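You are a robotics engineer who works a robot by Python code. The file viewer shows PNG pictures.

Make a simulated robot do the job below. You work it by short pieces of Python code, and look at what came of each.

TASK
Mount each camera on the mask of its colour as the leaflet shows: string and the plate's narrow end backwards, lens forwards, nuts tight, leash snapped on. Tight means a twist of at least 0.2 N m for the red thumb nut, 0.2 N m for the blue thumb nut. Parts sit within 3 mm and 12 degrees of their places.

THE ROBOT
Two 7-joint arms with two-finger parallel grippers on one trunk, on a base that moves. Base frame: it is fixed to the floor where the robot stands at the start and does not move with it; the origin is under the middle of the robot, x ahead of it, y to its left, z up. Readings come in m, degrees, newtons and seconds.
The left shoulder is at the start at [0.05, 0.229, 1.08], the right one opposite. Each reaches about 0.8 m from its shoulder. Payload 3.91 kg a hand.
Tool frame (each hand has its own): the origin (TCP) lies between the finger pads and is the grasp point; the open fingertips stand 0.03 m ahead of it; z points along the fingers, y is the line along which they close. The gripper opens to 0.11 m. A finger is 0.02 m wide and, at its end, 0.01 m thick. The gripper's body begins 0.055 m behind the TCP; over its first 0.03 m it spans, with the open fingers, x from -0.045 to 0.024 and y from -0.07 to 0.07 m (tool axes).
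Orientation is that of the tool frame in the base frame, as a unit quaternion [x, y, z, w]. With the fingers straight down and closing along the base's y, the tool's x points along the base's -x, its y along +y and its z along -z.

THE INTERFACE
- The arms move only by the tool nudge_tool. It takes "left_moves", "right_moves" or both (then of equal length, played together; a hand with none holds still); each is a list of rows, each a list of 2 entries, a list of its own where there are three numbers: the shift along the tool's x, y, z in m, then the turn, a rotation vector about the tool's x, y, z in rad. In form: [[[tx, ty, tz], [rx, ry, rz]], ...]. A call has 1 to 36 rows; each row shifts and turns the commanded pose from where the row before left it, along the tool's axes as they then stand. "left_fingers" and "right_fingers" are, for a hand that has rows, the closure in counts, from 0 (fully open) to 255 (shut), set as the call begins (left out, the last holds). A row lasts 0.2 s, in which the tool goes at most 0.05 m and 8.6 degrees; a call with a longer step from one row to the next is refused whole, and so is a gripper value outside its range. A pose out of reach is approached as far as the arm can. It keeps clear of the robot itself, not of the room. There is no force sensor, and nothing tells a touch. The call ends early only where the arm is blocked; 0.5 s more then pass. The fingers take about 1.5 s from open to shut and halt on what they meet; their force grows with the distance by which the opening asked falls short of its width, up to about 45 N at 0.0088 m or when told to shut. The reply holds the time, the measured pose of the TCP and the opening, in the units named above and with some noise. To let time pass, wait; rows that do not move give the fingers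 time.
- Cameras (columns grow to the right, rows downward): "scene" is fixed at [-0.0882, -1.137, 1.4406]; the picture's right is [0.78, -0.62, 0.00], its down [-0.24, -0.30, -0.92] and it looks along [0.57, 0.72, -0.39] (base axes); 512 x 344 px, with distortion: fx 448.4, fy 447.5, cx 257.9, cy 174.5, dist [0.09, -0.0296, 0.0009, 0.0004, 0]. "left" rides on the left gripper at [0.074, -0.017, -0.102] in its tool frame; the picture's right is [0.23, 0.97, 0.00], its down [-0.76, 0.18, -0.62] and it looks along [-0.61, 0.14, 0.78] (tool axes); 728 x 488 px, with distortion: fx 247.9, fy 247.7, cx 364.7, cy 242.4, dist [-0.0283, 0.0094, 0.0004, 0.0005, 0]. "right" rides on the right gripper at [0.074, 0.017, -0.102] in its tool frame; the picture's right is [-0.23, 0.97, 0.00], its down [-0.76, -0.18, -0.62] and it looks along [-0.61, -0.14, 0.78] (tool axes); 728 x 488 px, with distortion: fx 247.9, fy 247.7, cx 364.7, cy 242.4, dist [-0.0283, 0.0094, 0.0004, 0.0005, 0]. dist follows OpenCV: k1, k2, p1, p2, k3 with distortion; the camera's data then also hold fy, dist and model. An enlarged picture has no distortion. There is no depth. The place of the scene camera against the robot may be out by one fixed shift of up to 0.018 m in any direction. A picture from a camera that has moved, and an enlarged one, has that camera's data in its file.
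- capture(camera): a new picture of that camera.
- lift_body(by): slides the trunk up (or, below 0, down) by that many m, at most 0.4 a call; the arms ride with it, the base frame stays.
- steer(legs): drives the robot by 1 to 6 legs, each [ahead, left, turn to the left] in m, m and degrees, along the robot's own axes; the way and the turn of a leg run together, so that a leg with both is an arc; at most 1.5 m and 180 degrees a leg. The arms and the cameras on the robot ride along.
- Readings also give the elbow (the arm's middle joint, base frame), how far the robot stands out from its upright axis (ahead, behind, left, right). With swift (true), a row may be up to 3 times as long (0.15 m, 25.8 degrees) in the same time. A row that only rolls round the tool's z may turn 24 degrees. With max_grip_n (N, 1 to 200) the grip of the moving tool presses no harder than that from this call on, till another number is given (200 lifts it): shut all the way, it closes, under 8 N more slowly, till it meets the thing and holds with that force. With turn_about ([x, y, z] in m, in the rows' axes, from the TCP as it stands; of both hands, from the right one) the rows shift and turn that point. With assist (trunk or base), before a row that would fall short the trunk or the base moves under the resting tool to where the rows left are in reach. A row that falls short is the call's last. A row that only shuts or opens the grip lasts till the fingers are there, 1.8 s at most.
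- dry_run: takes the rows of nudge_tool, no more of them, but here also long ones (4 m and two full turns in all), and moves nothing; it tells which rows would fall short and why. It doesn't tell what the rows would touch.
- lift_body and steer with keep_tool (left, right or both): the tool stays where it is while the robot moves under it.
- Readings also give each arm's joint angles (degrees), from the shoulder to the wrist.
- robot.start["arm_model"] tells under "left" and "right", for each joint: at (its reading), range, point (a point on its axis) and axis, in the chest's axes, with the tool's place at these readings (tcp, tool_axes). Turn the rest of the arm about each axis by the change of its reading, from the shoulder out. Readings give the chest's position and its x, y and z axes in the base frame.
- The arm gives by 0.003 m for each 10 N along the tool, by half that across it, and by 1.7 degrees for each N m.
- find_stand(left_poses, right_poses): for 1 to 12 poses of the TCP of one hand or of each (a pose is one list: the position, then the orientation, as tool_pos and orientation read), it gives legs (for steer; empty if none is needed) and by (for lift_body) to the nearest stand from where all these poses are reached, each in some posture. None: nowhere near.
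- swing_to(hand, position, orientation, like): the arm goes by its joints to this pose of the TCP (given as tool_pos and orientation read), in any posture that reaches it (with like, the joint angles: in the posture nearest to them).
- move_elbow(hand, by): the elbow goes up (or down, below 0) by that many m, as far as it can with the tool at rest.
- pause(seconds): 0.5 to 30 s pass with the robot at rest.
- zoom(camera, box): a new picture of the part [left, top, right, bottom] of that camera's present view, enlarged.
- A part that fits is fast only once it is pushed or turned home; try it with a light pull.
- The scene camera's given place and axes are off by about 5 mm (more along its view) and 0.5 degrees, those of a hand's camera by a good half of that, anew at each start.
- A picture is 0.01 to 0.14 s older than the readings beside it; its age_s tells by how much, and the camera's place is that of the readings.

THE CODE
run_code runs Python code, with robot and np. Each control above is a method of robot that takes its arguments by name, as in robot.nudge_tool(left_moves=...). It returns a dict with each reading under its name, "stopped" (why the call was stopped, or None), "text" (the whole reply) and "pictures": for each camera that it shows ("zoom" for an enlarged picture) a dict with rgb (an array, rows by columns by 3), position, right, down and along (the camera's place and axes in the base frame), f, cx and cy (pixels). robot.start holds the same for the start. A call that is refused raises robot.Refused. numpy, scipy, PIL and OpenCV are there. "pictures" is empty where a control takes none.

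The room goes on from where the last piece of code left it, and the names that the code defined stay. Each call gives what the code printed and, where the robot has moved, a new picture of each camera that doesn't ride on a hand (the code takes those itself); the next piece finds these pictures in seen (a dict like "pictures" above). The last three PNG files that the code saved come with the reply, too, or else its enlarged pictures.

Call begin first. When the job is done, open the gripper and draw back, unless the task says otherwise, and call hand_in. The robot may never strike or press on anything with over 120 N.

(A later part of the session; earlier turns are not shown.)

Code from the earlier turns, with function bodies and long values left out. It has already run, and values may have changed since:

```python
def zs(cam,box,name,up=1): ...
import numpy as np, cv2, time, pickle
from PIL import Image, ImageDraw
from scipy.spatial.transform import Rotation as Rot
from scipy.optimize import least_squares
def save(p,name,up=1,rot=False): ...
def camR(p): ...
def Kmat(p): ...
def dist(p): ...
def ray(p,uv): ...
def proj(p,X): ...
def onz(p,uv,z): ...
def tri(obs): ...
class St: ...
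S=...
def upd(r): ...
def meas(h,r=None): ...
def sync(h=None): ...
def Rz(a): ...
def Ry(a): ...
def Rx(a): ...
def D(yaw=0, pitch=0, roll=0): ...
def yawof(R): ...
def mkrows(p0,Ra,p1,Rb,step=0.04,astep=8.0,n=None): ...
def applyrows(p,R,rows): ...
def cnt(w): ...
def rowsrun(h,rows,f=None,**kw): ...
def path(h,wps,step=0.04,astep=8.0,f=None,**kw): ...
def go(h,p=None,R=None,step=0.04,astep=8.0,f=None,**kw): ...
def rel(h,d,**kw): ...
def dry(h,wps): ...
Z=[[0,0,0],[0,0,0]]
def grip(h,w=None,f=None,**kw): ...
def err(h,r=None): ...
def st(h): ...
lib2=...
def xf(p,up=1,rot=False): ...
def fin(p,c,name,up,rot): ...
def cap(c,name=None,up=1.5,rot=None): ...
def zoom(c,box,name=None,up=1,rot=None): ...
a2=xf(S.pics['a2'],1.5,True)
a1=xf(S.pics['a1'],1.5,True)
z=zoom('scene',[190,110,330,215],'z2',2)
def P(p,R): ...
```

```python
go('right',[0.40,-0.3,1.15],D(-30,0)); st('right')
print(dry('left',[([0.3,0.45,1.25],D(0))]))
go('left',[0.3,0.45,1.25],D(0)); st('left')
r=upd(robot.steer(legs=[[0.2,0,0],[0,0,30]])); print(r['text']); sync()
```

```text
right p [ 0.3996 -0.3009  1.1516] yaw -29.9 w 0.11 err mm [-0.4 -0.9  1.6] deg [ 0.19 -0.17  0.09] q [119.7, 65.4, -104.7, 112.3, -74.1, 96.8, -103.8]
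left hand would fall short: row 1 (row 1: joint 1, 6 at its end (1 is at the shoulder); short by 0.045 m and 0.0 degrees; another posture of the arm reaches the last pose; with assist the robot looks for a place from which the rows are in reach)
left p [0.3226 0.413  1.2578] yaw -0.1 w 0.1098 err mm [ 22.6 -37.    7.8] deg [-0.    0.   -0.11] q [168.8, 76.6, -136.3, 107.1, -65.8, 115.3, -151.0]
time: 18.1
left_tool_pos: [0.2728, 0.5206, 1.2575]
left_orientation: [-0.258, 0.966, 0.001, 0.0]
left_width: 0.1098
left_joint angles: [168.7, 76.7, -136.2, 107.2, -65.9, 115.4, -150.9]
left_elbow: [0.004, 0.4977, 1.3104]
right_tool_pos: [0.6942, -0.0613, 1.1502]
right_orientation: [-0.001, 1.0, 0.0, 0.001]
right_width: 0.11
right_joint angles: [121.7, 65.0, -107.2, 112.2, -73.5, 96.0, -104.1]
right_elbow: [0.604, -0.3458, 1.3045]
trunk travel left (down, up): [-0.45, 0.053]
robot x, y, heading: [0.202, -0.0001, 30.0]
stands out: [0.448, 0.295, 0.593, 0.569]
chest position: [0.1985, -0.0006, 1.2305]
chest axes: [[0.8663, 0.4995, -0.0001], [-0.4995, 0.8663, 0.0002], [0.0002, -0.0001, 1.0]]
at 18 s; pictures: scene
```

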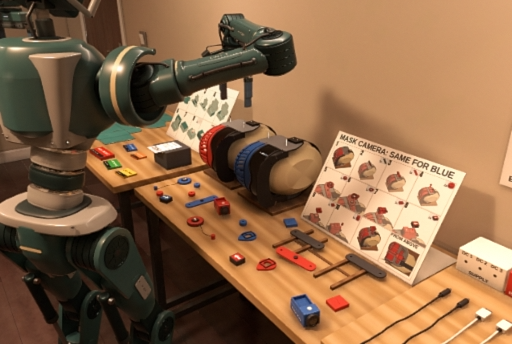

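```python
lib3=r'''
def rowsrun(h,rows,f=None,**kw):
    r=None
    for i in range(0,len(rows),36):
        a={h+'_moves':rows[i:i+36]}
        if f is not None and i==0: a[h+'_fingers']=int(f)
        r=upd(robot.nudge_tool(**a,**kw))
        S.cmd[h]=applyrows(*S.cmd[h],rows[i:i+36])
        extra=[l for l in r['text'].split('\n') if ('short' in l or 'block' in l)]
        if r['stopped'] or extra:
            print('STOPPED',r['stopped'],extra); sync(h); raise RuntimeError('stopped')
    return r
def gop(h,p=None,R=None,it=2,tol=0.15,**kw):
    # precise move in free air
    p=S.cmd[h][0].copy() if p is None else np.array(p,float); R=S.cmd[h][1].copy() if R is None else R
    go(h,p,R,**kw)
    for i in range(it):
        rowsrun(h,[Z]); e=err(h)
        if np.linalg.norm(e[0])>6: print('BIG ERR',e); raise RuntimeError('big')
        if np.linalg.norm(e[0])<tol and np.linalg.norm(e[1])<0.2: break
        sync(h); go(h,p,R)
def ortho(p,c,half,z=None,res=None,n=700):
    # top view about c: picture up = +x, left = +y
    c=np.array(c,float);z=c[2] if z is None else z
    hx,hy=(half,half) if np.isscalar(half) else half
    res=res or 2*max(hx,hy)/n
    H=int(round(2*hx/res));W=int(round(2*hy/res))
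    v,u=np.mgrid[0:H,0:W]
    X=np.stack([c[0]-(v-(H-1)/2)*res,c[1]-(u-(W-1)/2)*res,np.full(u.shape,z)],-1).reshape(-1,3)
    uv=projf(p,X).reshape(H,W,2).astype(np.float32)
    im=cv2.remap(p['rgb'],uv[...,0],uv[...,1],cv2.INTER_CUBIC)
    return dict(rgb=im,c=np.array([c[0],c[1],z]),res=res,H=H,W=W,src=p)
def o2w(o,uv): return np.array([o['c'][0]-(uv[1]-(o['H']-1)/2)*o['res'],o['c'][1]-(uv[0]-(o['W']-1)/2)*o['res'],o['c'][2]])
def w2o(o,X): return np.array([(o['c'][1]-X[1])/o['res']+(o['W']-1)/2,(o['c'][0]-X[0])/o['res']+(o['H']-1)/2])
def projf(p,X):
    Xc=(X-np.array(p['position']))@camR(p);zz=np.maximum(Xc[:,2],1e-3);x=Xc[:,0]/zz;y=Xc[:,1]/zz
    k1,k2,p1,p2,k3=dist(p);r2=x*x+y*y;g=1+k1*r2+k2*r2*r2
    return np.stack([p['f']*(x*g+2*p1*x*y+p2*(r2+2*x*x))+p['cx'],p.get('fy',p['f'])*(y*g+p1*(r2+2*y*y)+2*p2*x*y)+p['cy']],-1)
def gridded(o,stp=0.01,lab=True):
    im=o['rgb'].copy();a=o2w(o,(0,0));b=o2w(o,(o['W']-1,o['H']-1))
    for x in np.arange(np.ceil(b[0]/stp),a[0]/stp)*stp:
        v=int(round(w2o(o,[x,0])[1]));im[v,::3]=(0,255,255)
        if lab: cv2.putText(im,'%.3f'%x,(2,v-2),0,0.4,(255,255,255),1)
    for y in np.arange(np.ceil(b[1]/stp),a[1]/stp)*stp:
        u=int(round(w2o(o,[0,y])[0]));im[::3,u]=(0,255,255)
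        if lab: cv2.putText(im,'%.3f'%y,(u+2,12),0,0.4,(255,255,255),1)
    return im
CAMN={'right':(np.array([0.074,0.017,-0.102]),),'left':(np.array([0.074,-0.017,-0.102]),)}
def zat(c,X,rad,name=None,up=1,base=None):
    # enlarged picture about the world point X, rad = half height in m
    b=fin(robot.capture(camera=c)['pictures'][c],c,None,1,False) if base is None else base
    X=np.array(X,float);uv=proj(b,X);d=(X-b['position'])@camR(b)[:,2]
    H,W=b['rgb'].shape[:2];hh=min(max(b['f']*rad/d,H/12),H/2-1);hw=min(hh*W/H,W/2-1)
    u=np.clip(uv[0],hw,W-hw);v=np.clip(uv[1],hh,H-hh)
    return zoom(c,[u-hw,v-hh,u+hw,v+hh],name,up)
def tile(ims,cols,name=None):
    ims=[i['rgb'] if isinstance(i,dict) else i for i in ims]
    H=max(i.shape[0] for i in ims);W=max(i.shape[1] for i in ims);rows=(len(ims)+cols-1)//cols
    T=np.zeros((rows*H,cols*W,3),np.uint8)
    for k,i in enumerate(ims): T[k//cols*H:k//cols*H+i.shape[0],k%cols*W:k%cols*W+i.shape[1]]=i
    if name: save(T,name+'.png')
    return T
'''
open('/workdir/lib3.py','w').write(lib3); exec(lib3)
h='right'
go(h,[0.58,-0.25,1.1],D(0)); gop(h,[0.58,-0.25,0.90]); st(h)
p=cap(h,'b1')
z1=zat(h,[0.6,-0.22,0.76],0.05,'z1',1.5)
z2=zat(h,[0.57,-0.32,0.76],0.05,'z2',1.5)
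```

```text
right p [ 0.5792 -0.2497  0.9004] yaw -0.3 w 0.11 err mm [-0.8  0.3  0.4] deg [-0.11  0.   -0.34] q [92.8, 110.0, -126.7, 134.1, -115.8, 67.0, -119.9]
at 23 s; pictures: scene, b1.png, z1.png, z2.png
```

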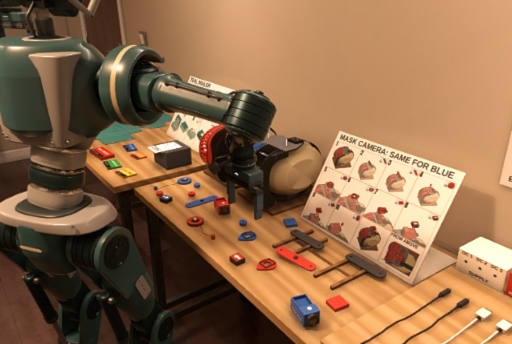

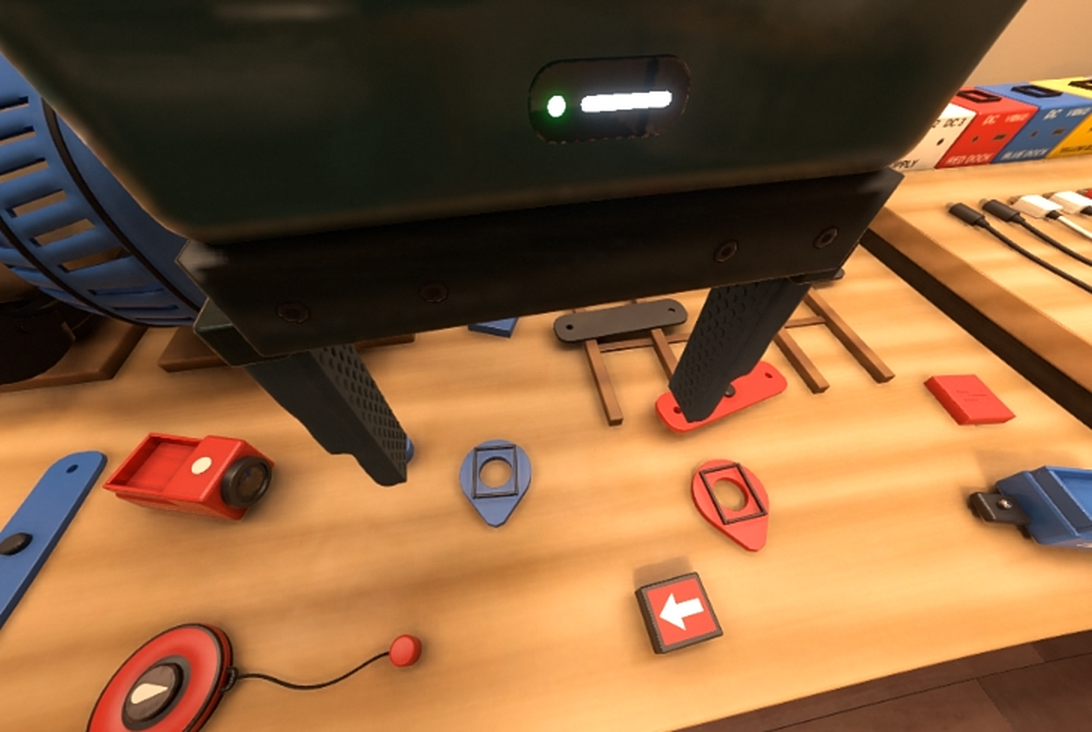

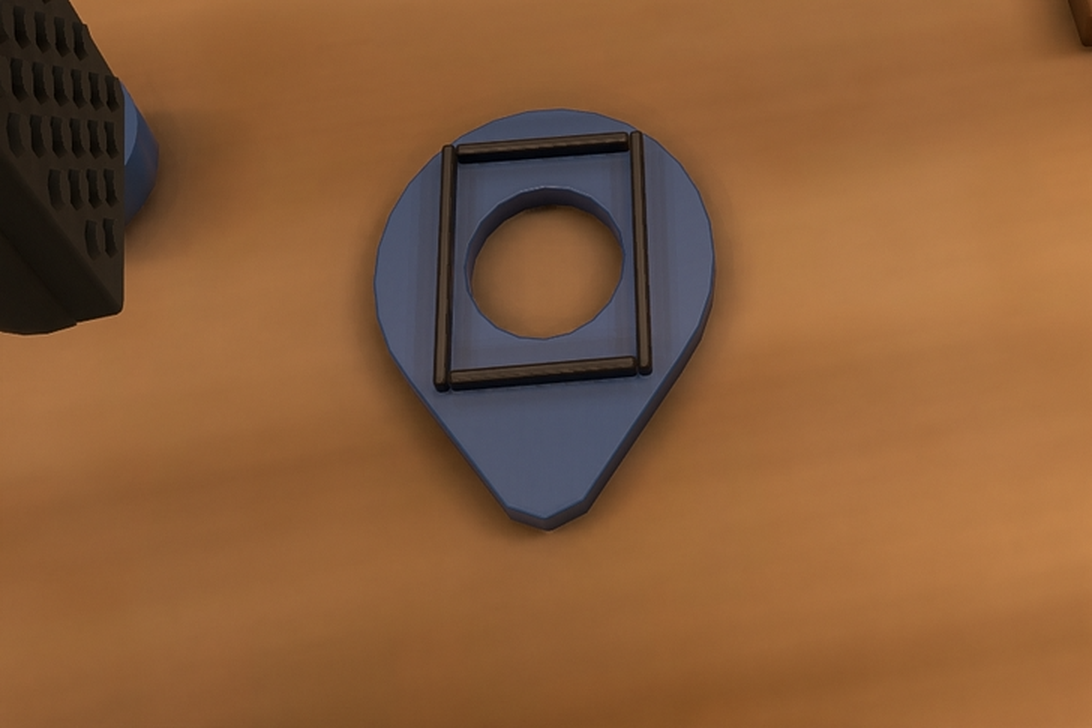

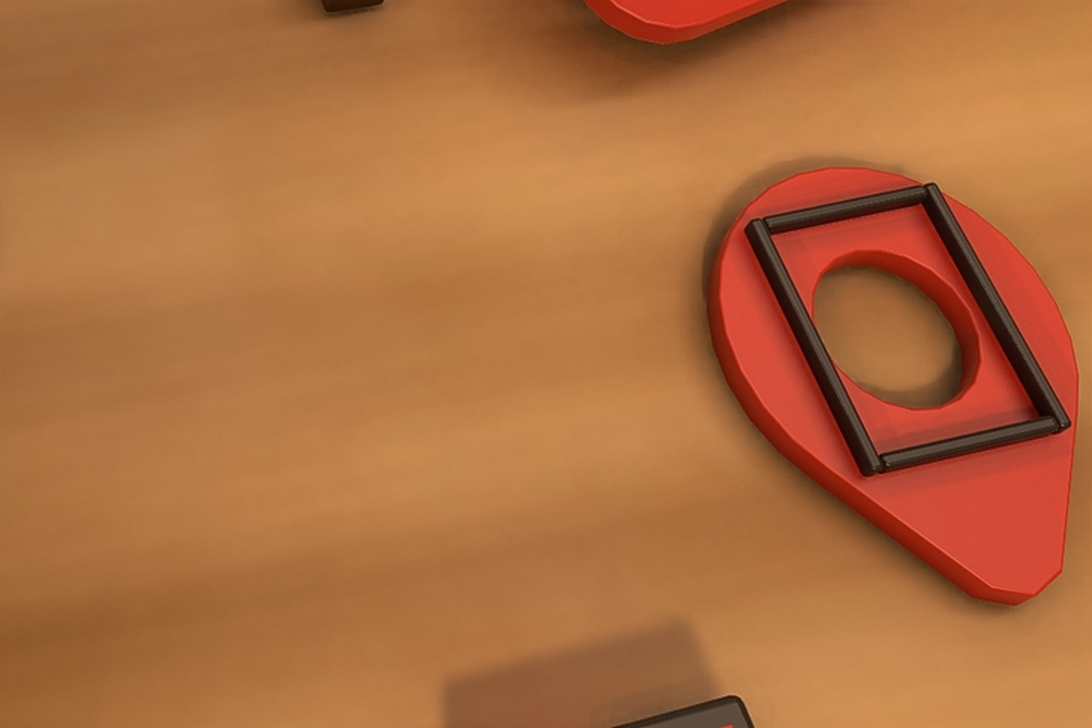

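```python
for i in range(5):
    p=robot.capture(camera=h)['pictures'][h]; print(p['position'],p['right'],p['along'],p['age_s'])
for i in range(3):
    r=upd(robot.pause(seconds=0.5)); print(r['right_tool_pos'],r['right_orientation'],r['chest position'],r['robot x, y, heading'])
p0=meas(h)[0]
for ax in range(3):
  for d in [0.3,0.3,0.3,0.3,-0.3,-0.3,-0.3,-0.3]:
    v=np.zeros(3);v[ax]=d/1000
    rel(h,v); print(ax,d,((meas(h)[0]-p0)*1000).round(1),S.last['time'])
```

```text
[ 0.506  -0.2311  1.003 ] [0.2331 0.9724 0.0022] [ 0.6073 -0.1438 -0.7813] 0.037
[ 0.506  -0.2311  1.003 ] [0.2331 0.9724 0.0022] [ 0.6073 -0.1438 -0.7813] 0.037
[ 0.506  -0.2311  1.003 ] [0.2331 0.9724 0.0022] [ 0.6073 -0.1438 -0.7813] 0.037
[ 0.506  -0.2311  1.003 ] [0.2331 0.9724 0.0022] [ 0.6073 -0.1438 -0.7813] 0.037
[ 0.506  -0.2311  1.003 ] [0.2331 0.9724 0.0022] [ 0.6073 -0.1438 -0.7813] 0.037
[0.5791, -0.2497, 0.9004] [0.003, 1.0, 0.0, -0.001] [0.1983, 0.0014, 1.2317] [0.2019, -0.0001, 30.0]
[0.5791, -0.2497, 0.9004] [0.003, 1.0, 0.0, -0.001] [0.1983, 0.0014, 1.2317] [0.2019, -0.0001, 30.0]
[0.5791, -0.2497, 0.9004] [0.003, 1.0, 0.0, -0.001] [0.1983, 0.0014, 1.2317] [0.2019, -0.0001, 30.0]
0 0.3 [1.  0.3 0.3] 24.9
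0 0.3 [1.  0.2 0.3] 25.2
0 0.3 [0.9 0.2 0.3] 25.5
0 0.3 [0.9 0.2 0.3] 25.8
0 -0.3 [0.9 0.2 0.3] 26.1
0 -0.3 [0.9 0.2 0.3] 26.4
0 -0.3 [ 1.6  1.1 -0.7] 26.8
0 -0.3 [ 0.4  0.7 -0.7] 27.2
1 0.3 [ 0.4  0.7 -0.7] 27.5
1 0.3 [ 0.4  0.7 -0.7] 27.8
1 0.3 [ 0.5  0.7 -0.7] 28.1
1 0.3 [ 0.5  0.7 -0.7] 28.4
1 -0.3 [ 0.5  0.7 -0.7] 28.7
1 -0.3 [ 0.5  0.7 -0.7] 29.0
1 -0.3 [ 0.5  0.7 -0.7] 29.3
1 -0.3 [ 0.5  0.7 -0.7] 29.6
2 0.3 [ 1.6  0.5 -0.6] 30.1
2 0.3 [0.2 1.8 1.1] 30.6
2 0.3 [0.1 1.8 1. ] 30.9
2 0.3 [0.1 1.8 1. ] 31.2
2 -0.3 [0.1 1.8 1. ] 31.5
2 -0.3 [0.1 1.8 1. ] 31.8
2 -0.3 [0.2 1.8 1. ] 32.1
2 -0.3 [ 0.3 -0.6 -1. ] 32.6
at 33 s; pictures: scene
```

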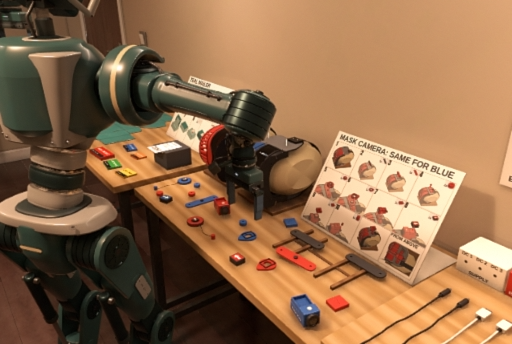

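```python
def whiteblob(p,X,rad=0.012,res=0.00005,z=None,thr=None):
    o=ortho(p,X,rad,z=z,res=res)
    g=cv2.GaussianBlur(o['rgb'].min(axis=2).astype(np.float32),(0,0),1.5)
    t=(np.percentile(g,99)+np.percentile(g,30))/2 if thr is None else thr
    n,lab,stt,cen=cv2.connectedComponentsWithStats((g>t).astype(np.uint8))
    k=1+np.argmax(stt[1:,4]); return o2w(o,cen[k]),stt[k,4]*res*res*1e6,o
b1=S.pics['b1']; XA=onz(b1,(681,611),0.767); print(XA)
z=zat(h,XA,0.025,'z1'); c,a,o=whiteblob(z,XA); print(c,a); save(o,'o.png')
c0=c;p0=meas(h)[0];pc0=S.cmd[h][0].copy()
for ax in range(2):
  for d in [0.4,0.4,0.4,0.4,0.4,-0.4,-0.4,-0.4,-0.4,-0.4]:
    v=np.zeros(3);v[ax]=d/1000
    rel(h,v); z=zat(h,XA,0.025); c,a,o=whiteblob(z,XA)
    print(ax,'cmd',((S.cmd[h][0]-pc0)*1000).round(1),'read',((meas(h)[0]-p0)*1000).round(1),'arrow',((c-c0)*1000).round(2),round(a,1),S.last['time'],S.last['right_joint angles'],S.last['chest position'])
```

```text
[ 0.5088 -0.3072  0.767 ]
[ 0.5103 -0.3072  0.767 ] 174.655
0 cmd [0.4 0.  0. ] read [1.2 0.6 0.3] arrow [-0.53 -0.99  0.  ] 163.9 33.1 [92.6, 109.9, -126.6, 133.8, -115.8, 66.7, -120.0] [0.1984, 0.0014, 1.2317]
0 cmd [0.8 0.  0. ] read [1.2 0.7 0.4] arrow [-0.63 -0.97  0.  ] 164.3 33.3 [92.6, 109.9, -126.6, 133.8, -115.8, 66.7, -120.0] [0.1983, 0.0014, 1.2317]
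0 cmd [1.2 0.  0. ] read [1.2 0.8 0.5] arrow [-0.64 -0.95  0.  ] 164.4 33.6 [92.6, 109.8, -126.6, 133.8, -115.8, 66.7, -120.0] [0.1983, 0.0014, 1.2317]
0 cmd [1.6 0.  0. ] read [ 1.9 -0.2 -0.6] arrow [-1.44  0.03  0.  ] 174.7 34.1 [92.6, 109.6, -126.5, 133.6, -115.6, 66.7, -120.1] [0.1984, 0.0014, 1.2318]
0 cmd [2. 0. 0.] read [ 1.9 -0.2 -0.5] arrow [-1.5   0.02  0.  ] 174.5 34.4 [92.6, 109.6, -126.5, 133.6, -115.6, 66.7, -120.1] [0.1983, 0.0014, 1.2317]
0 cmd [1.6 0.  0. ] read [ 1.1  1.6 -0.6] arrow [-1.32  0.62  0.  ] 176.5 34.9 [92.5, 109.8, -126.5, 133.8, -115.8, 66.7, -120.0] [0.1983, 0.0014, 1.2318]
0 cmd [1.2 0.  0. ] read [ 1.   1.7 -0.7] arrow [-1.3   0.57  0.  ] 176.6 35.2 [92.5, 109.8, -126.5, 133.8, -115.8, 66.7, -120.0] [0.1983, 0.0014, 1.2317]
0 cmd [0.8 0.  0. ] read [ 1.   1.6 -0.7] arrow [-1.33  0.62  0.  ] 176.5 35.5 [92.5, 109.8, -126.5, 133.8, -115.8, 66.7, -120.0] [0.1983, 0.0014, 1.2317]
0 cmd [0.4 0.  0. ] read [ 1.1  1.6 -0.7] arrow [-1.35  0.61  0.  ] 176.5 35.8 [92.5, 109.8, -126.5, 133.8, -115.8, 66.7, -120.0] [0.1983, 0.0014, 1.2317]
0 cmd [0. 0. 0.] read [-0.4  0.8  0.8] arrow [-0.94 -0.26  0.  ] 171.8 36.2 [92.3, 110.0, -126.5, 134.0, -116.0, 66.7, -119.9] [0.1983, 0.0014, 1.2317]
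1 cmd [0.  0.4 0. ] read [-0.5  0.8  0.7] arrow [-0.9  -0.24  0.  ] 172.0 36.5 [92.3, 110.0, -126.5, 134.0, -116.0, 66.7, -119.9] [0.1984, 0.0014, 1.2317]
1 cmd [0.  0.8 0. ] read [ 1.1  1.7 -0.1] arrow [-0.29  0.09  0.  ] 175.7 37.0 [92.4, 109.9, -126.3, 134.1, -115.8, 66.9, -119.9] [0.1983, 0.0014, 1.2318]
1 cmd [0.  1.2 0. ] read [ 1.1  1.8 -0.1] arrow [-0.3   0.13  0.  ] 176.1 37.3 [92.4, 109.9, -126.3, 134.1, -115.8, 66.9, -119.8] [0.1983, 0.0014, 1.2317]
1 cmd [0.  1.6 0. ] read [-0.7  3.6 -0.5] arrow [-0.8   0.19  0.  ] 175.2 37.7 [92.3, 109.7, -126.6, 134.1, -116.0, 66.6, -119.5] [0.1983, 0.0014, 1.2317]
1 cmd [0. 2. 0.] read [0.8 3.2 0.3] arrow [-0.88  0.28  0.  ] 176.3 38.1 [92.3, 109.4, -126.6, 134.1, -116.0, 66.6, -119.3] [0.1983, 0.0014, 1.2318]
1 cmd [0.  1.6 0. ] read [0.9 3.1 0.3] arrow [-0.95  0.23  0.  ] 176.5 38.4 [92.4, 109.4, -126.6, 134.1, -116.0, 66.7, -119.3] [0.1983, 0.0014, 1.2317]
1 cmd [0.  1.2 0. ] read [-0.9  2.8  0.5] arrow [-0.57  0.13  0.  ] 174.7 38.8 [92.3, 109.7, -126.6, 134.1, -116.1, 66.6, -119.5] [0.1983, 0.0014, 1.2317]
1 cmd [0.  0.8 0. ] read [0.3 2.5 0.6] arrow [-0.35 -0.09  0.  ] 172.6 39.2 [92.3, 109.7, -126.4, 134.0, -115.9, 66.6, -119.7] [0.1983, 0.0014, 1.2317]
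1 cmd [0.  0.4 0. ] read [0.3 2.4 0.5] arrow [-0.34 -0.13  0.  ] 172.4 39.5 [92.2, 109.7, -126.4, 134.0, -115.9, 66.6, -119.7] [0.1983, 0.0014, 1.2317]
1 cmd [0. 0. 0.] read [0.3 1.6 0. ] arrow [-1.41  0.42  0.  ] 176.0 39.9 [92.1, 109.9, -126.4, 134.0, -115.9, 66.6, -119.9] [0.1983, 0.0014, 1.2317]
at 40 s; pictures: scene, z1.png, o.png
```

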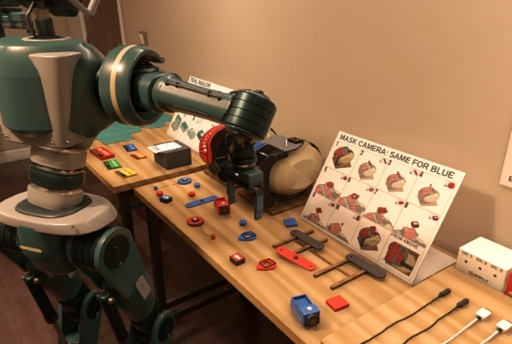

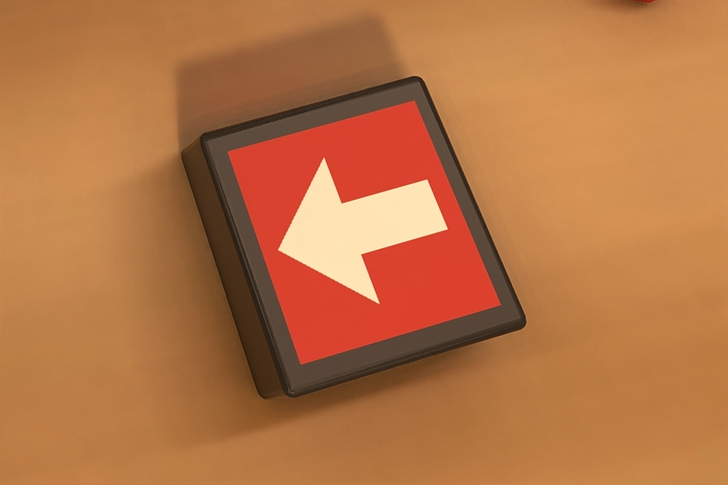

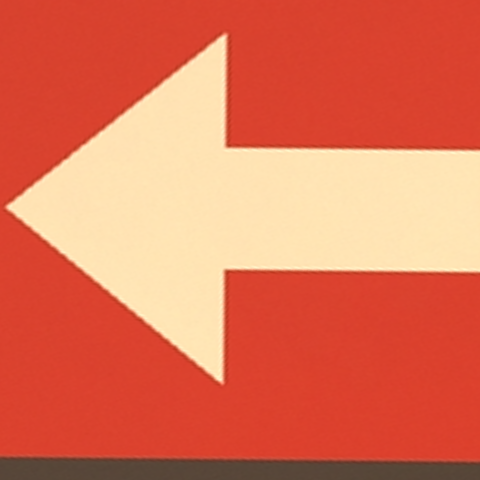

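```python
XA=np.array([0.510,-0.309,0.767])
zb=zat(h,XA,0.025); c0,a,o=whiteblob(zb,XA,0.016,0.0001)
p0=meas(h)[0];pc0=S.cmd[h][0].copy()
def same(z):
    q=dict(z)
    for k in ['position','right','down','along']: q[k]=zb[k]
    return q
for ax in range(2):
  for d in [0.4]*6+[-0.4]*6:
    v=np.zeros(3);v[ax]=d/1000
    rel(h,v); z=zat(h,XA,0.025); c,a,o=whiteblob(z,XA,0.016,0.0001); c2,a2_,o=whiteblob(same(z),XA,0.016,0.0001)
    print(ax,'cmd',((S.cmd[h][0]-pc0)*1000).round(1),'read',((meas(h)[0]-p0)*1000).round(1),'arrow',((c-c0)*1000).round(2)[:2],'true',((c0-c2)*1000).round(2)[:2],round(a2_,1),S.last['time'],np.round(z['along'],4))
```

```text
0 cmd [0.4 0.  0. ] read [0.  0.1 0.1] arrow [ 0.01 -0.04] true [0.05 0.06] 175.9 40.2 [ 0.6054 -0.1458 -0.7825]
0 cmd [0.8 0.  0. ] read [ 0.4 -1.   0.4] arrow [ 0.38 -0.03] true [1.43 0.06] 176.0 40.7 [ 0.6045 -0.1445 -0.7834]
0 cmd [1.2 0.  0. ] read [ 0.5 -1.   0.5] arrow [ 0.35 -0.04] true [1.54 0.12] 175.9 41.0 [ 0.6047 -0.1443 -0.7832]
0 cmd [1.6 0.  0. ] read [ 0.5 -0.9  0.5] arrow [0.34 0.02] true [1.55 0.18] 175.9 41.3 [ 0.6047 -0.1441 -0.7833]
0 cmd [2. 0. 0.] read [ 1.7 -0.8  0.2] arrow [ 0.95 -1.03] true [ 2.43 -0.46] 175.9 41.7 [ 0.6071 -0.1441 -0.7814]
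0 cmd [2.4 0.  0. ] read [ 2.9 -0.1 -0.1] arrow [ 0.54 -1.4 ] true [3.05 0.27] 175.8 42.2 [ 0.606  -0.1448 -0.7821]
0 cmd [2. 0. 0.] read [ 3.  -0.1 -0.1] arrow [ 0.48 -1.42] true [3.13 0.27] 175.9 42.5 [ 0.6061 -0.145  -0.782 ]
0 cmd [1.6 0.  0. ] read [ 2.3 -1.5  0.2] arrow [-0.15 -0.7 ] true [ 2.55 -0.51] 176.0 42.9 [ 0.6057 -0.1451 -0.7824]
0 cmd [1.2 0.  0. ] read [ 1.7 -0.8  0.7] arrow [-0.53  0.71] true [1.85 0.18] 175.8 43.3 [ 0.6059 -0.146  -0.782 ]
0 cmd [0.8 0.  0. ] read [ 1.6 -0.8  0.6] arrow [-0.49  0.72] true [1.65 0.15] 175.8 43.6 [ 0.6057 -0.1461 -0.7821]
0 cmd [0.4 0.  0. ] read [-1.  -0.4  0.4] arrow [ 0.78 -1.48] true [ 0.43 -0.06] 175.8 44.3 [ 0.6066 -0.1449 -0.7817]
0 cmd [0. 0. 0.] read [-0.6 -0.7  0.4] arrow [ 0.94 -1.62] true [ 0.63 -0.33] 175.8 44.6 [ 0.6065 -0.1452 -0.7817]
1 cmd [0.  0.4 0. ] read [-1.3  0.   0.5] arrow [ 0.93 -1.63] true [0.03 0.33] 175.6 45.0 [ 0.6067 -0.1449 -0.7816]
1 cmd [0.  0.8 0. ] read [-1.   0.3  1.2] arrow [ 0.85 -0.54] true [0.37 1.13] 175.7 45.6 [ 0.6067 -0.1449 -0.7815]
1 cmd [0.  1.2 0. ] read [-1.   0.3  1.2] arrow [ 0.83 -0.57] true [0.48 1.16] 175.7 45.9 [ 0.6068 -0.1451 -0.7815]
1 cmd [0.  1.6 0. ] read [-0.9  0.3  1.2] arrow [ 0.79 -0.59] true [0.56 1.21] 175.5 46.2 [ 0.6069 -0.145  -0.7814]
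1 cmd [0. 2. 0.] read [ 0.6  2.5 -0.3] arrow [ 1.   -0.83] true [-0.19  1.89] 175.5 46.7 [ 0.607  -0.1451 -0.7813]
1 cmd [0.  2.4 0. ] read [ 0.5  2.5 -0.4] arrow [ 1.01 -0.86] true [-0.36  1.89] 175.7 47.0 [ 0.6068 -0.145  -0.7815]
1 cmd [0. 2. 0.] read [ 0.6  2.5 -0.4] arrow [ 0.97 -0.98] true [-0.33  1.87] 175.5 47.3 [ 0.6068 -0.145  -0.7815]
1 cmd [0.  1.6 0. ] read [ 0.6  2.5 -0.4] arrow [ 0.95 -0.98] true [-0.29  1.87] 175.6 47.6 [ 0.6068 -0.145  -0.7815]
1 cmd [0.  1.2 0. ] read [-0.3  0.7  1.1] arrow [ 0.37 -1.42] true [0.58 1.26] 175.8 48.0 [ 0.6056 -0.1457 -0.7823]
1 cmd [0.  0.8 0. ] read [-0.3  0.6  1.1] arrow [ 0.32 -1.5 ] true [0.61 1.25] 175.6 48.3 [ 0.6056 -0.1458 -0.7823]
1 cmd [0.  0.4 0. ] read [-1.2 -1.3  1.1] arrow [ 0.71 -0.64] true [-0.22  0.35] 175.8 48.7 [ 0.6062 -0.1468 -0.7817]
1 cmd [0. 0. 0.] read [-1.2 -1.2  1.1] arrow [ 0.67 -0.69] true [-0.11  0.42] 175.6 49.0 [ 0.6064 -0.1465 -0.7816]
at 49 s; pictures: scene, 221_zoom.png, 224_zoom.png, 227_zoom.png
```

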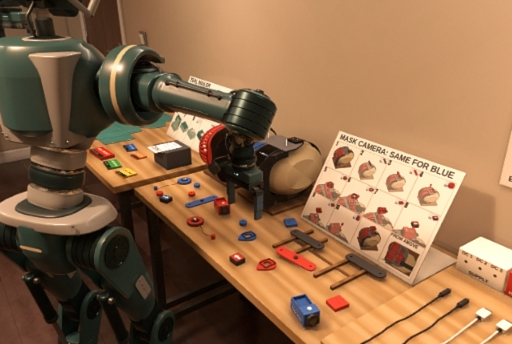

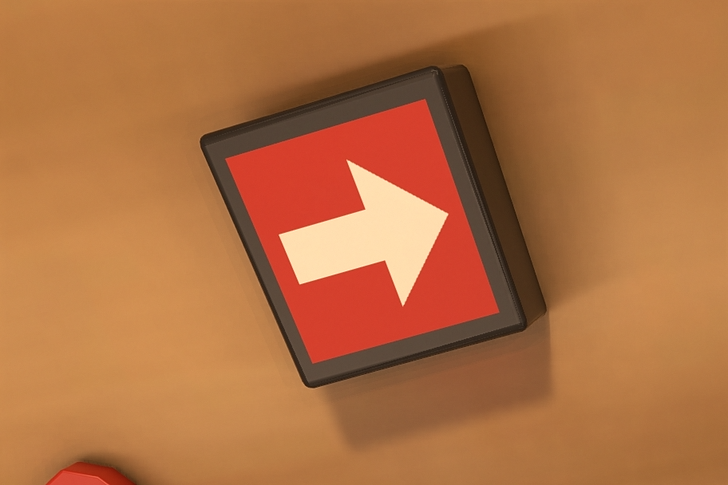

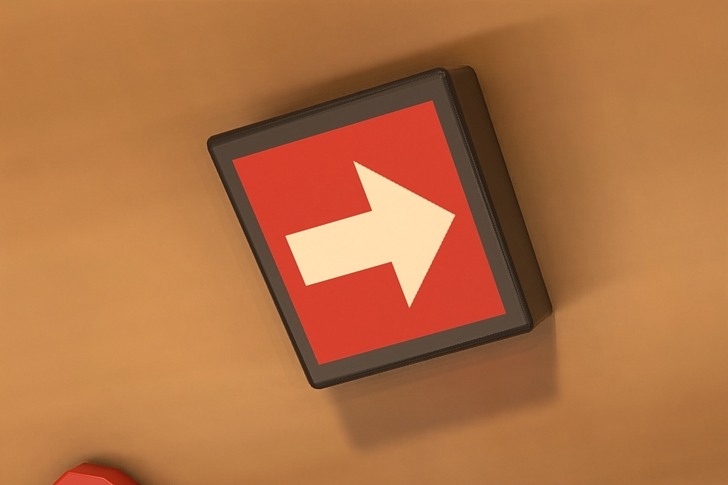

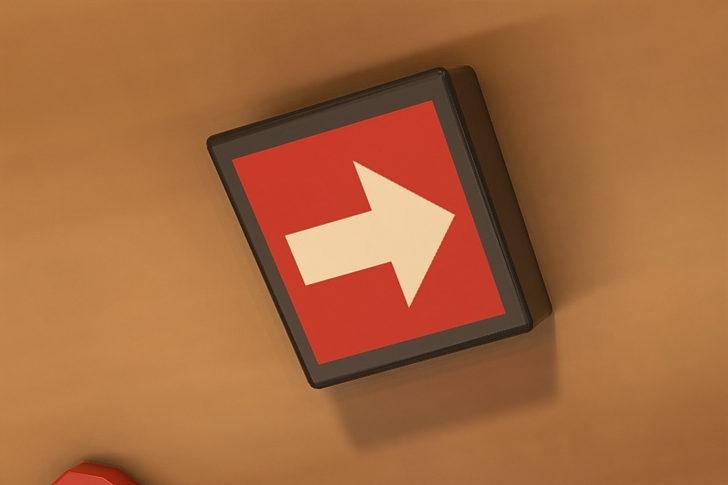

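```python
rng=np.random.default_rng(1)
r=upd(robot.lift_body(by=0.04)); sync()
def ok(t): return t.startswith('every row')
def goyaw(h,p,R,yaw1,yaw0,**kw):
    # go with explicit yaw path
    n=int(np.ceil(abs(yaw1-yaw0)/90)) or 1
    pa,Ra=S.cmd[h];wps=[]
    for i in range(1,n): wps.append((pa+(np.array(p)-pa)*i/n,D(yaw0+(yaw1-yaw0)*i/n)))
    wps.append((p,R)); return wps
CAL=[];cy=0
for yaw in [20,-30,-90,-150,-210,-260]:
    got=0
    for tr in range(14):
        R=D(yaw+rng.uniform(-10,10),rng.uniform(-22,12),rng.uniform(-15,15))
        t=np.array([rng.uniform(-0.02,0.06),rng.uniform(-0.015,0.03),rng.uniform(0.075,0.14)])
        p=XA-R@t
        if p[2]<0.845: continue
        w=goyaw(h,p,R,yaw,cy)
        if not ok(dry(h,w)): continue
        path(h,w); cy=yaw
        z=zat(h,XA,0.025); c,a,o=whiteblob(z,XA,0.017,0.0001)
        CAL.append(z); print(yaw,((c-XA)*1000).round(2),round(a,1),err(h)[0].round(1),err(h)[1].round(2))
        got+=1
        if got==5: break
tile([cv2.resize(z['rgb'],(182,122)) for z in CAL],6,'t')
```

```text
20 [2.85 2.46 0.  ] 177.5 [ 1.9  0.1 -0.5] [0.14 0.19 0.  ]
20 [3.78 4.02 0.  ] 177.7 [0.3 1.8 1.3] [-0.07  0.15  0.23]
20 [5.78 1.45 0.  ] 178.6 [ 1.   0.6 -1. ] [-0.18  0.41 -0.24]
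20 [1.08 5.07 0.  ] 177.9 [ 0.5  1.  -1.3] [0.18 0.15 0.34]
20 [4.16 3.51 0.  ] 175.4 [0.1 1.8 0.3] [-0.14  0.39  0.18]
-30 [-2.99  8.08  0.  ] 167.2 [ 1.5  0.4 -0.6] [ 0.14  0.16 -0.17]
-30 [2.85 3.35 0.  ] 176.5 [ 1.9  0.6 -0.4] [0.09 0.13 0.33]
-30 [0.31 6.89 0.  ] 172.5 [ 0.2  0.9 -1. ] [ 0.09  0.55 -0.01]
-30 [2.07 4.34 0.  ] 175.7 [ 0.9  0.2 -0.8] [-0.18  0.26  0.06]
-30 [-0.54  6.68  0.  ] 174.6 [ 0.6 -0.6  0.6] [-0.06  0.05  0.08]
-90 [0.77 5.23 0.  ] 176.1 [ 0.1  1.7 -1. ] [-0.26  0.1   0.01]
-90 [2.83 2.81 0.  ] 178.5 [ 1.2  0.1 -0.3] [0.01 0.08 0.28]
-90 [1.58 7.33 0.  ] 172.3 [0.9 0.1 0.4] [ 0.04  0.38 -0.13]
-90 [0.1  6.73 0.  ] 175.1 [ 0.6  1.7 -0.6] [-0.12  0.18  0.11]
-90 [0.89 5.57 0.  ] 177.1 [-0.1  1.5  0.2] [-0.07  0.03 -0.08]
-150 [1.55 5.71 0.  ] 178.3 [-0.3 -0.6  0.8] [-0.18  0.32  0.01]
-150 [0.01 8.36 0.  ] 165.2 [ 1.9 -0.1  0.2] [0.03 0.2  0.08]
-150 [4.37 7.66 0.  ] 168.6 [-0.4  1.2  0.4] [0.04 0.14 0.01]
-150 [0.24 5.49 0.  ] 178.3 [ 0.8  0.  -0.7] [0.13 0.19 0.01]
-150 [3.28 8.22 0.  ] 165.0 [-0.2  0.8 -0.8] [0.02 0.19 0.29]
-210 [2.58 5.27 0.  ] 176.4 [0.7 0.8 0.5] [-0.18  0.29 -0.13]
-210 [4.03 7.31 0.  ] 173.3 [-0.2  2.4  0.7] [-0.16  0.42  0.19]
-210 [1.93 7.32 0.  ] 170.7 [0.4 0.  0.5] [-0.11  0.41  0.19]
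-210 [0.8  6.86 0.  ] 174.7 [-0.6  1.  -0.6] [-0.21  0.22 -0.09]
-210 [3.67 7.7  0.  ] 172.1 [2.8 0.3 1.8] [-0.11  0.59 -0.04]
-260 [2.53 3.44 0.  ] 177.0 [ 0.2  2.9 -0.3] [-0.21  0.42 -0.06]
-260 [5.95 6.99 0.  ] 176.4 [ 0.9 -0.2 -0.1] [0.1  0.28 0.2 ]
-260 [2.35 2.55 0.  ] 178.3 [0.8 1.  1.4] [-0.08  0.35  0.09]
-260 [1.79 7.09 0.  ] 174.5 [ 0.   1.7 -1.3] [0.1  0.62 0.13]
-260 [4.13 6.48 0.  ] 175.0 [ 1.1  1.9 -0.4] [-0.1   0.36  0.05]
at 87 s; pictures: scene, t.png
```

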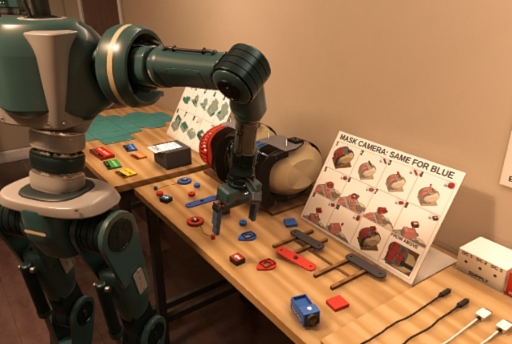

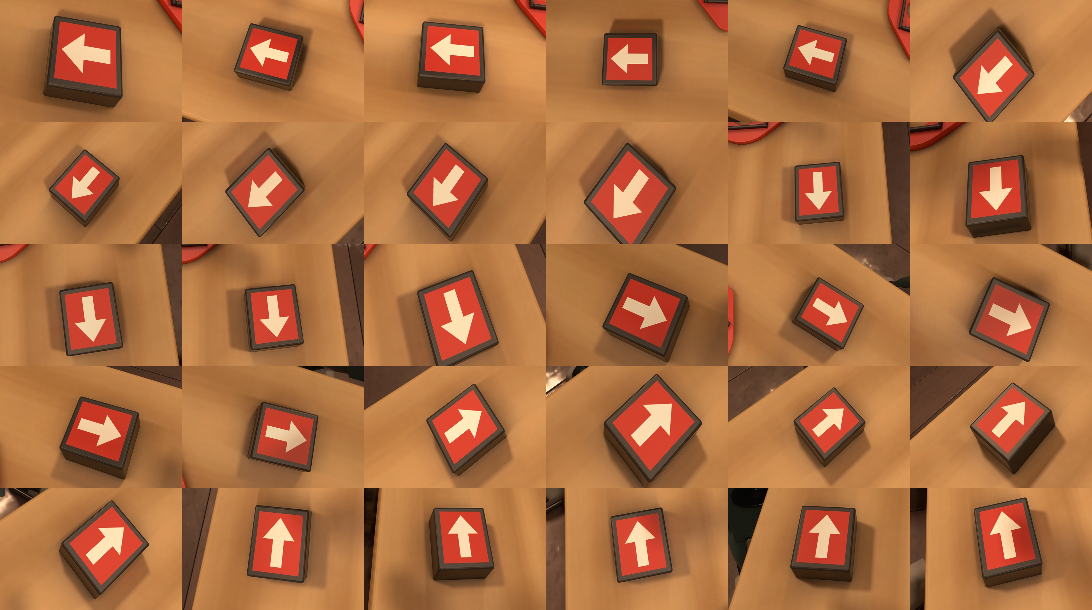

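```python
def blobcont(p,X,rad=0.024,res=0.00008):
    o=ortho(p,X,rad,res=res)
    g=cv2.GaussianBlur(o['rgb'][...,1].astype(np.float32),(0,0),1.0)
    b=cv2.GaussianBlur(o['rgb'][...,2].astype(np.float32),(0,0),1.0)
    t0=(np.percentile(b,98)+np.percentile(b,50))/2
    n,lab,stt,cen=cv2.connectedComponentsWithStats((b>t0).astype(np.uint8))
    k=1+np.argmax(stt[1:,4]); m=(lab==k).astype(np.uint8)
    ins=cv2.erode(m,np.ones((9,9)))>0; out=(cv2.dilate(m,np.ones((17,17)))>0)&~(cv2.dilate(m,np.ones((9,9)))>0)
    t=(np.median(g[ins])+np.median(g[out]))/2
    m2=((g>t)&(cv2.dilate(m,np.ones((9,9)))>0)).astype(np.uint8)
    cs,_=cv2.findContours(m2,cv2.RETR_EXTERNAL,cv2.CHAIN_APPROX_NONE); c=max(cs,key=len)[::4,0]
    W=np.array([o2w(o,q) for q in c]); Xc=(W-p['position'])@camR(p)
    return Xc/Xc[:,2:]
DIRS=[blobcont(z,[0.512,-0.304,0.767]) for z in CAL]
def polyc(Q):
    x,y=Q[:,0]-Q[0,0],Q[:,1]-Q[0,1];x1,y1=np.roll(x,-1),np.roll(y,-1);cr=x*y1-x1*y;A=cr.sum()/2
    return np.array([((x+x1)*cr).sum()/6/A+Q[0,0],((y+y1)*cr).sum()/6/A+Q[0,1]]),abs(A)
def resid(v,full=False):
    dR=Rot.from_rotvec(v[3:6]/1000).as_matrix();X=v[6:9]/1000;out=[]
    for z,d in zip(CAL,DIRS):
        Rc=camR(z);o=z['position']+Rc@(v[:3]/1000);dd=d@(Rc@dR).T
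        Q=o+dd*((X[2]-o[2])/dd[:,2:]);c,A=polyc(Q)
        # 3D point from apparent size
        s=np.sqrt(v[9]/(A*1e6));Pw=o+(np.array([c[0],c[1],X[2]])-o)*s
        out.append((Pw-X)*1000)
    out=np.array(out)
    return out if full else out.ravel()
sol=least_squares(resid,np.array([0,0,0,0,0,0,512,-304,767,177.]))
print(sol.x); E=resid(sol.x,True); print(E.std(0)); print(E.round(1))
cov=np.linalg.inv(sol.jac.T@sol.jac)*E.var(); print(np.sqrt(np.diag(cov)))
```

```text
[  -0.9339   -2.0575    1.4862   -1.8159   -6.7968   -7.4103  512.3043 -303.6974  776.7705  159.534 ]
[0.664  0.5092 0.5732]
[[-0.6  0.2 -0.7]
 [ 0.5 -0.6 -0.1]
 [ 1.5 -0.9 -0.4]
 [ 0.4  0.3  1.5]
 [ 0.2 -0.4 -0.4]
 [-1.2  1.2  0.9]
 [ 1.  -0.2  0.4]
 [ 0.   0.2 -0.8]
 [ 0.6 -0.6 -0.4]
 [-1.2  0.4 -0.2]
 [-0.6  0.  -0. ]
 [ 0.5  0.1 -0.4]
 [-0.1  0.  -0.6]
 [ 0.7  0.7 -0.4]
 [-0.  -1.1 -0.5]
 [-0.3  0.7 -0.2]
 [-0.5 -0.   1. ]
 [ 0.8 -0.5 -0.6]
 [-0.2  0.4  0.1]
 [ 0.3 -0.5  0.2]
 [ 0.1  0.3  0.4]
 [ 0.3  0.2 -0.7]
 [-0.7  0.3  0. ]
 [ 0.5 -0.1 -0.4]
 [-0.6 -0.   0.7]
 [ 0.2  0.8 -0.3]
 [-1.1 -0.2  0.4]
 [-0.8 -0.9  0.8]
 [-0.6  0.  -0.2]
 [ 0.7  0.1  0.5]]
[0.8347 0.7788 0.8332 2.9613 3.9033 4.7702 0.1081 0.1122 0.5396 1.2195]
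at 87 s; pictures: none, as the robot has not moved
```

```python
F=np.diag([-1,-1,1.])
def rawR(z): return camR(z)@F if z.get('rot') else camR(z)
Rtc=Rot.from_matrix([z['tool'][1].T@rawR(z) for z in CAL]).mean().as_matrix()
ptc=np.mean([(rawR(z)@Rtc.T).T@(z['position']-z['tool'][0]) for z in CAL],0); print(Rtc.T,ptc,np.std([(rawR(z)@Rtc.T).T@(z['position']-z['tool'][0]) for z in CAL],0))
TM=[(z['tool'][0],rawR(z)@Rtc.T) for z in CAL]; TC=[z['cmd'] for z in CAL]
Er=Rot.from_matrix([m[1]@c[1].T for m,c in zip(TM,TC)]); Em=Er.mean().as_matrix(); print(np.degrees(Er.as_rotvec()).mean(0),np.degrees(Er.as_rotvec()).std(0))
pcm=np.mean([c[0] for c in TC],0); pmm=np.mean([m[0] for m in TM],0)
TC2=[(pmm+Em@(c[0]-pcm),Em@c[1]) for c in TC]
print(np.std([(m[0]-c[0])*1000 for m,c in zip(TM,TC2)],0))
def fuse(m,c,wp,wr):
    return m[0]*(1-wp)+c[0]*wp, Rot.from_rotvec(Rot.from_matrix(c[1]@m[1].T).as_rotvec()*wr).as_matrix()@m[1]
def resid2(v,T,full=False):
    dR=Rot.from_rotvec(v[3:6]/1000).as_matrix();X=v[6:9]/1000;out=[]
    for (p,R),d in zip(T,DIRS):
        o=p+R@(ptc+v[:3]/1000);dd=d@(R@dR@Rtc@F).T
        Q=o+dd*((X[2]-o[2])/dd[:,2:]);c,A=polyc(Q)
        s=np.sqrt(v[9]/(A*1e6));out.append((o+(np.array([c[0],c[1],X[2]])-o)*s-X)*1000)
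    out=np.array(out); return out if full else out.ravel()
for wp,wr in [(0,0),(1,1),(.5,0),(.5,.5),(.7,.5),(.3,.3),(.5,.8)]:
    T=[fuse(m,c,wp,wr) for m,c in zip(TM,TC2)]
    sol=least_squares(resid2,np.array([0,0,0,0,0,0,512,-304,777,160.]),args=(T,)); print(wp,wr,sol.x.round(2),resid2(sol.x,T,True).std(0))
```

```text
[[-0.2274  0.9738 -0.    ]
 [-0.7612 -0.1778 -0.6236]
 [-0.6073 -0.1418  0.7817]] [ 0.0735  0.0173 -0.1026] [0.0011 0.0008 0.0008]
[-0.0264  0.2608  0.0602] [0.1339 0.1502 0.1519]
[0.7645 0.8599 0.7709]
0 0 [  -0.99    2.27   -0.4     4.63   -6.08    3.16  512.   -303.46  776.61  161.27] [0.4633 0.6553 0.5241]
1 1 [  -2.4     0.98    0.93    1.37   -1.37   -9.33  512.01 -303.43  775.77  159.83] [0.441  0.3482 0.5692]
0.5 0 [  -1.7     1.79    0.3     4.83   -3.65   -5.21  512.   -303.45  776.3   160.39] [0.3465 0.3892 0.3975]
0.5 0.5 [  -1.69    1.62    0.27    3.02   -3.74   -3.04  512.01 -303.44  776.19  160.55] [0.3131 0.394  0.3833]
0.7 0.5 [  -1.98    1.43    0.55    3.09   -2.76   -6.42  512.01 -303.44  776.06  160.2 ] [0.3414 0.3284 0.4307]
0.3 0.3 [  -1.41    1.88    0.01    3.67   -4.68   -0.55  512.01 -303.45  776.36  160.83] [0.3452 0.4859 0.4018]
0.5 0.8 [  -1.69    1.53    0.25    1.94   -3.8    -1.75  512.01 -303.44  776.13  160.64] [0.3061 0.4117 0.3789]
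at 87 s; pictures: none, as the robot has not moved
```

```python
ptc=np.array([0.0737,0.0172,-0.1022])
TP=[(z['position']-(rawR(z)@Rtc.T)@ptc,rawR(z)@Rtc.T) for z in CAL]
TR=[z['tool'] for z in CAL]
def dif(A,B): return np.std([(a[0]-b[0])*1000 for a,b in zip(A,B)],0).round(2),np.degrees(Rot.from_matrix([a[1]@b[1].T for a,b in zip(A,B)]).as_rotvec()).std(0).round(3)
print('pic-read',dif(TP,TR),'pic-cmd',dif(TP,TC2),'read-cmd',dif(TR,TC2))
def fuse3(Ts,wp,wr):
    return sum(w*t[0] for w,t in zip(wp,Ts)), Rot.from_matrix([t[1] for t in Ts]).mean(weights=wr).as_matrix()
for wp,wr in [((1,0,0),(1,0,0)),((0,1,0),(0,1,0)),((.33,.33,.34),(.33,.33,.34)),((.25,.25,.5),(.33,.33,.34)),((.25,.25,.5),(.25,.25,.5)),((.3,.2,.5),(.4,.1,.5)),((.3,.2,.5),(.6,.1,.3))]:
    T=[fuse3(t,wp,wr) for t in zip(TP,TR,TC2)]
    sol=least_squares(resid2,np.array([0,0,0,0,0,0,512,-304,777,160.]),args=(T,)); print(wp,wr,sol.x.round(2),resid2(sol.x,T,True).std(0))
```

```text
pic-read (array([1.01, 0.87, 0.75]), array([0.073, 0.084, 0.076])) pic-cmd (array([0.91, 0.62, 0.84]), array([0.134, 0.15 , 0.152])) read-cmd (array([0.76, 0.86, 0.77]), array([0.124, 0.154, 0.149]))
(1, 0, 0) (1, 0, 0) [  -2.68    0.33   -0.12   -1.09    1.61  -10.03  512.3  -303.7   776.77  159.53] [0.664  0.5092 0.5732]
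(0, 1, 0) (0, 1, 0) [  -1.22    2.3    -0.76    3.83   -5.9     4.38  511.98 -303.48  776.6   161.22] [0.5044 0.6613 0.5129]
(0.33, 0.33, 0.34) (0.33, 0.33, 0.34) [  -2.15    1.25   -0.1     1.39   -1.92   -4.99  512.1  -303.54  776.37  160.18] [0.2515 0.319  0.3102]
(0.25, 0.25, 0.5) (0.33, 0.33, 0.34) [  -2.26    1.26    0.07    1.9    -1.74   -6.64  512.07 -303.52  776.25  160.04] [0.2724 0.2927 0.3374]
(0.25, 0.25, 0.5) (0.25, 0.25, 0.5) [  -2.25    1.21    0.06    1.38   -1.79   -6.04  512.08 -303.51  776.22  160.1 ] [0.2643 0.2925 0.3325]
(0.3, 0.2, 0.5) (0.4, 0.1, 0.5) [  -2.32    1.12    0.09    1.21   -1.43   -6.89  512.1  -303.52  776.23  160.02] [0.2814 0.2836 0.336 ]
(0.3, 0.2, 0.5) (0.6, 0.1, 0.3) [  -2.32    1.19    0.1     1.94   -1.39   -7.76  512.09 -303.52  776.28  159.96] [0.2943 0.2865 0.3443]
at 87 s; pictures: none, as the robot has not moved
```

```python
lib4=r'''
F=np.diag([-1,-1,1.])
Rtc=camR(dict(right=[-0.2274,0.9738,0],down=[-0.7612,-0.1778,-0.6236],along=[-0.6073,-0.1418,0.7817]))
ptc=np.array([0.0737,0.0172,-0.1022])
S.dp=np.array([-2.2,1.22,0.0])/1000; S.dR=Rot.from_rotvec(np.array([1.4,-1.8,-5.6])/1000).as_matrix()
if not hasattr(S,'n'): S.n={'left':1,'right':1}; S.free=True; S.prev={'left':None,'right':None}
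def sync(h=None):
    for k in ([h] if h else ['left','right']): S.cmd[k]=meas(k); S.n[k]=1
def filt(h):
    p,R=meas(h);pc,Rc=S.cmd[h]
    new=S.prev[h] is None or np.linalg.norm(p-S.prev[h])>0.0004
    S.prev[h]=p
    if not(S.free and new): return
    if np.linalg.norm(p-pc)>0.004 and S.n[h]>1: print('note: off by',((p-pc)*1000).round(1)); return
    S.n[h]+=1;g=max(1/S.n[h],0.04)
    S.cmd[h]=(pc+g*(p-pc),Rot.from_rotvec(g*Rot.from_matrix(R@Rc.T).as_rotvec()).as_matrix()@Rc)
def rowsrun(h,rows,f=None,**kw):
    r=None
    for i in range(0,len(rows),36):
        a={h+'_moves':rows[i:i+36]}
        if f is not None and i==0: a[h+'_fingers']=int(f)
        r=upd(robot.nudge_tool(**a,**kw))
        S.cmd[h]=applyrows(*S.cmd[h],rows[i:i+36])
        extra=[l for l in r['text'].split('\n') if ('short' in l or 'block' in l)]
        if r['stopped'] or extra:
            print('STOPPED',r['stopped'],extra); sync(h); raise RuntimeError('stopped')
        filt(h)
    return r
def setpose(p,T):
    Rc=T[1]@S.dR@Rtc
    if p.get('rot'): Rc=Rc@F
    p['position']=T[0]+T[1]@(ptc+S.dp);p['right'],p['down'],p['along']=Rc.T;p['T']=T
    return p
def fin(p,c,name,up,rot):
    p['cam']=c
    if c!='scene': p['tool']=meas(c);p['cmd']=S.cmd[c];p['width']=S.last[c+'_width']
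    if c=='right':
        R=camR(p)@Rtc.T;tp=(p['position']-R@ptc,R);p['tp']=tp
        Ts=[tp,p['tool'],p['cmd']];w=[.3,.3,.4] if S.free and S.n[c]>3 else [.5,.5,0];wr=[.4,.3,.3] if w[2] else [.55,.45,0]
        setpose(p,(sum(a*t[0] for a,t in zip(w,Ts)),Rot.from_matrix([t[1] for t in Ts]).mean(weights=wr).as_matrix()))
    p=xf(p,up,rot)
    if name: S.pics[name]=p;save(p,name+'.png')
    return p
def intool(p):
    # the same picture with its pose in the tool frame
    return setpose(dict(p),(np.zeros(3),np.eye(3)))
def t2w(T,x): return T[0]+np.asarray(x,float)@T[1].T
def w2t(T,X): return (np.asarray(X,float)-T[0])@T[1]
def mark(p,Xs,col=(0,255,0),im=None,r=6):
    im=p['rgb'].copy() if im is None else im
    for uv in projf(p,np.array(Xs,float).reshape(-1,3)):
        if np.all(np.abs(uv)<1e4):
            u,v=int(round(uv[0])),int(round(uv[1]));cv2.line(im,(u-r,v),(u+r,v),col,1);cv2.line(im,(u,v-r),(u,v+r),col,1)
    return im
def poly(p,Xs,col=(0,255,0),im=None,closed=True):
    im=p['rgb'].copy() if im is None else im
    uv=projf(p,np.array(Xs,float).reshape(-1,3))
    cv2.polylines(im,[np.round(uv*16).astype(np.int32)],closed,col,1,cv2.LINE_AA,4);return im
def circ(c,r,n=48):
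    a=np.linspace(0,2*np.pi,n,endpoint=False);return np.array(c,float)+r*np.stack([np.cos(a),np.sin(a),0*a],1)
def ok(t): return t.startswith('every row')
def j7(h='right'): return S.last[h+'_joint angles'][6]
if not hasattr(S,'yaw'): S.yaw=0
def curyaw(h='right'):
    y=yawof(S.cmd[h][1]);return y+360*np.round((S.yaw-y)/360)
def mv(p=None,yaw=None,pitch=0,roll=0,h='right',step=0.04,check=True,**kw):
    pa,Ra=S.cmd[h];y0=curyaw(h);yaw=np.round(y0,0) if yaw is None else yaw;p=pa if p is None else np.array(p,float)
    n=int(np.ceil(abs(yaw-y0)/90)) or 1;wps=[]
    for i in range(1,n): wps.append((pa+(p-pa)*i/n,D(y0+(yaw-y0)*i/n)))
    wps.append((p,D(yaw,pitch,roll)))
    if check:
        t=dry(h,wps)
        if not ok(t): raise RuntimeError(t)
    S.yaw=yaw
    return path(h,wps,step=step,**kw)
'''
open('/workdir/lib4.py','w').write(lib4); exec(lib4)
S.cmd[h]=(pmm+Em@(S.cmd[h][0]-pcm),Em@S.cmd[h][1]); S.n[h]=25; S.yaw=-260
mv([0.58,-0.3,0.92],0); st(h)
ims=[]
for w in [0.04,0.0]:
    print(grip(h,w))
    z=zat(h,t2w(S.cmd[h],[0,0,0.02]),0.032); zt=intool(z); ww=z['width']; im=None
    for s in (1,-1):
        im=poly(zt,[[0.01,s*ww/2,0],[0.01,s*ww/2,0.03],[-0.01,s*ww/2,0.03],[-0.01,s*ww/2,0]],im=im)
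        im=poly(zt,[[0.01,s*ww/2,0.03],[0.01,s*(ww/2+0.01),0.03]],im=im)
    ims.append(im); S.pics['fing%d'%(w*1000)]=z
save(ims[0],'f1.png',1.5);save(ims[1],'f2.png',1.5)
```

```text
right p [ 0.5806 -0.2994  0.9192] yaw 0.1 w 0.11 err mm [ 0.58  0.58 -0.77] deg [ 0.22 -0.    0.11] q [35.3, 108.3, -88.0, 127.2, -112.4, 40.7, -120.7]
0.0405
0.0
at 97 s; pictures: scene, f1.png, f2.png
```

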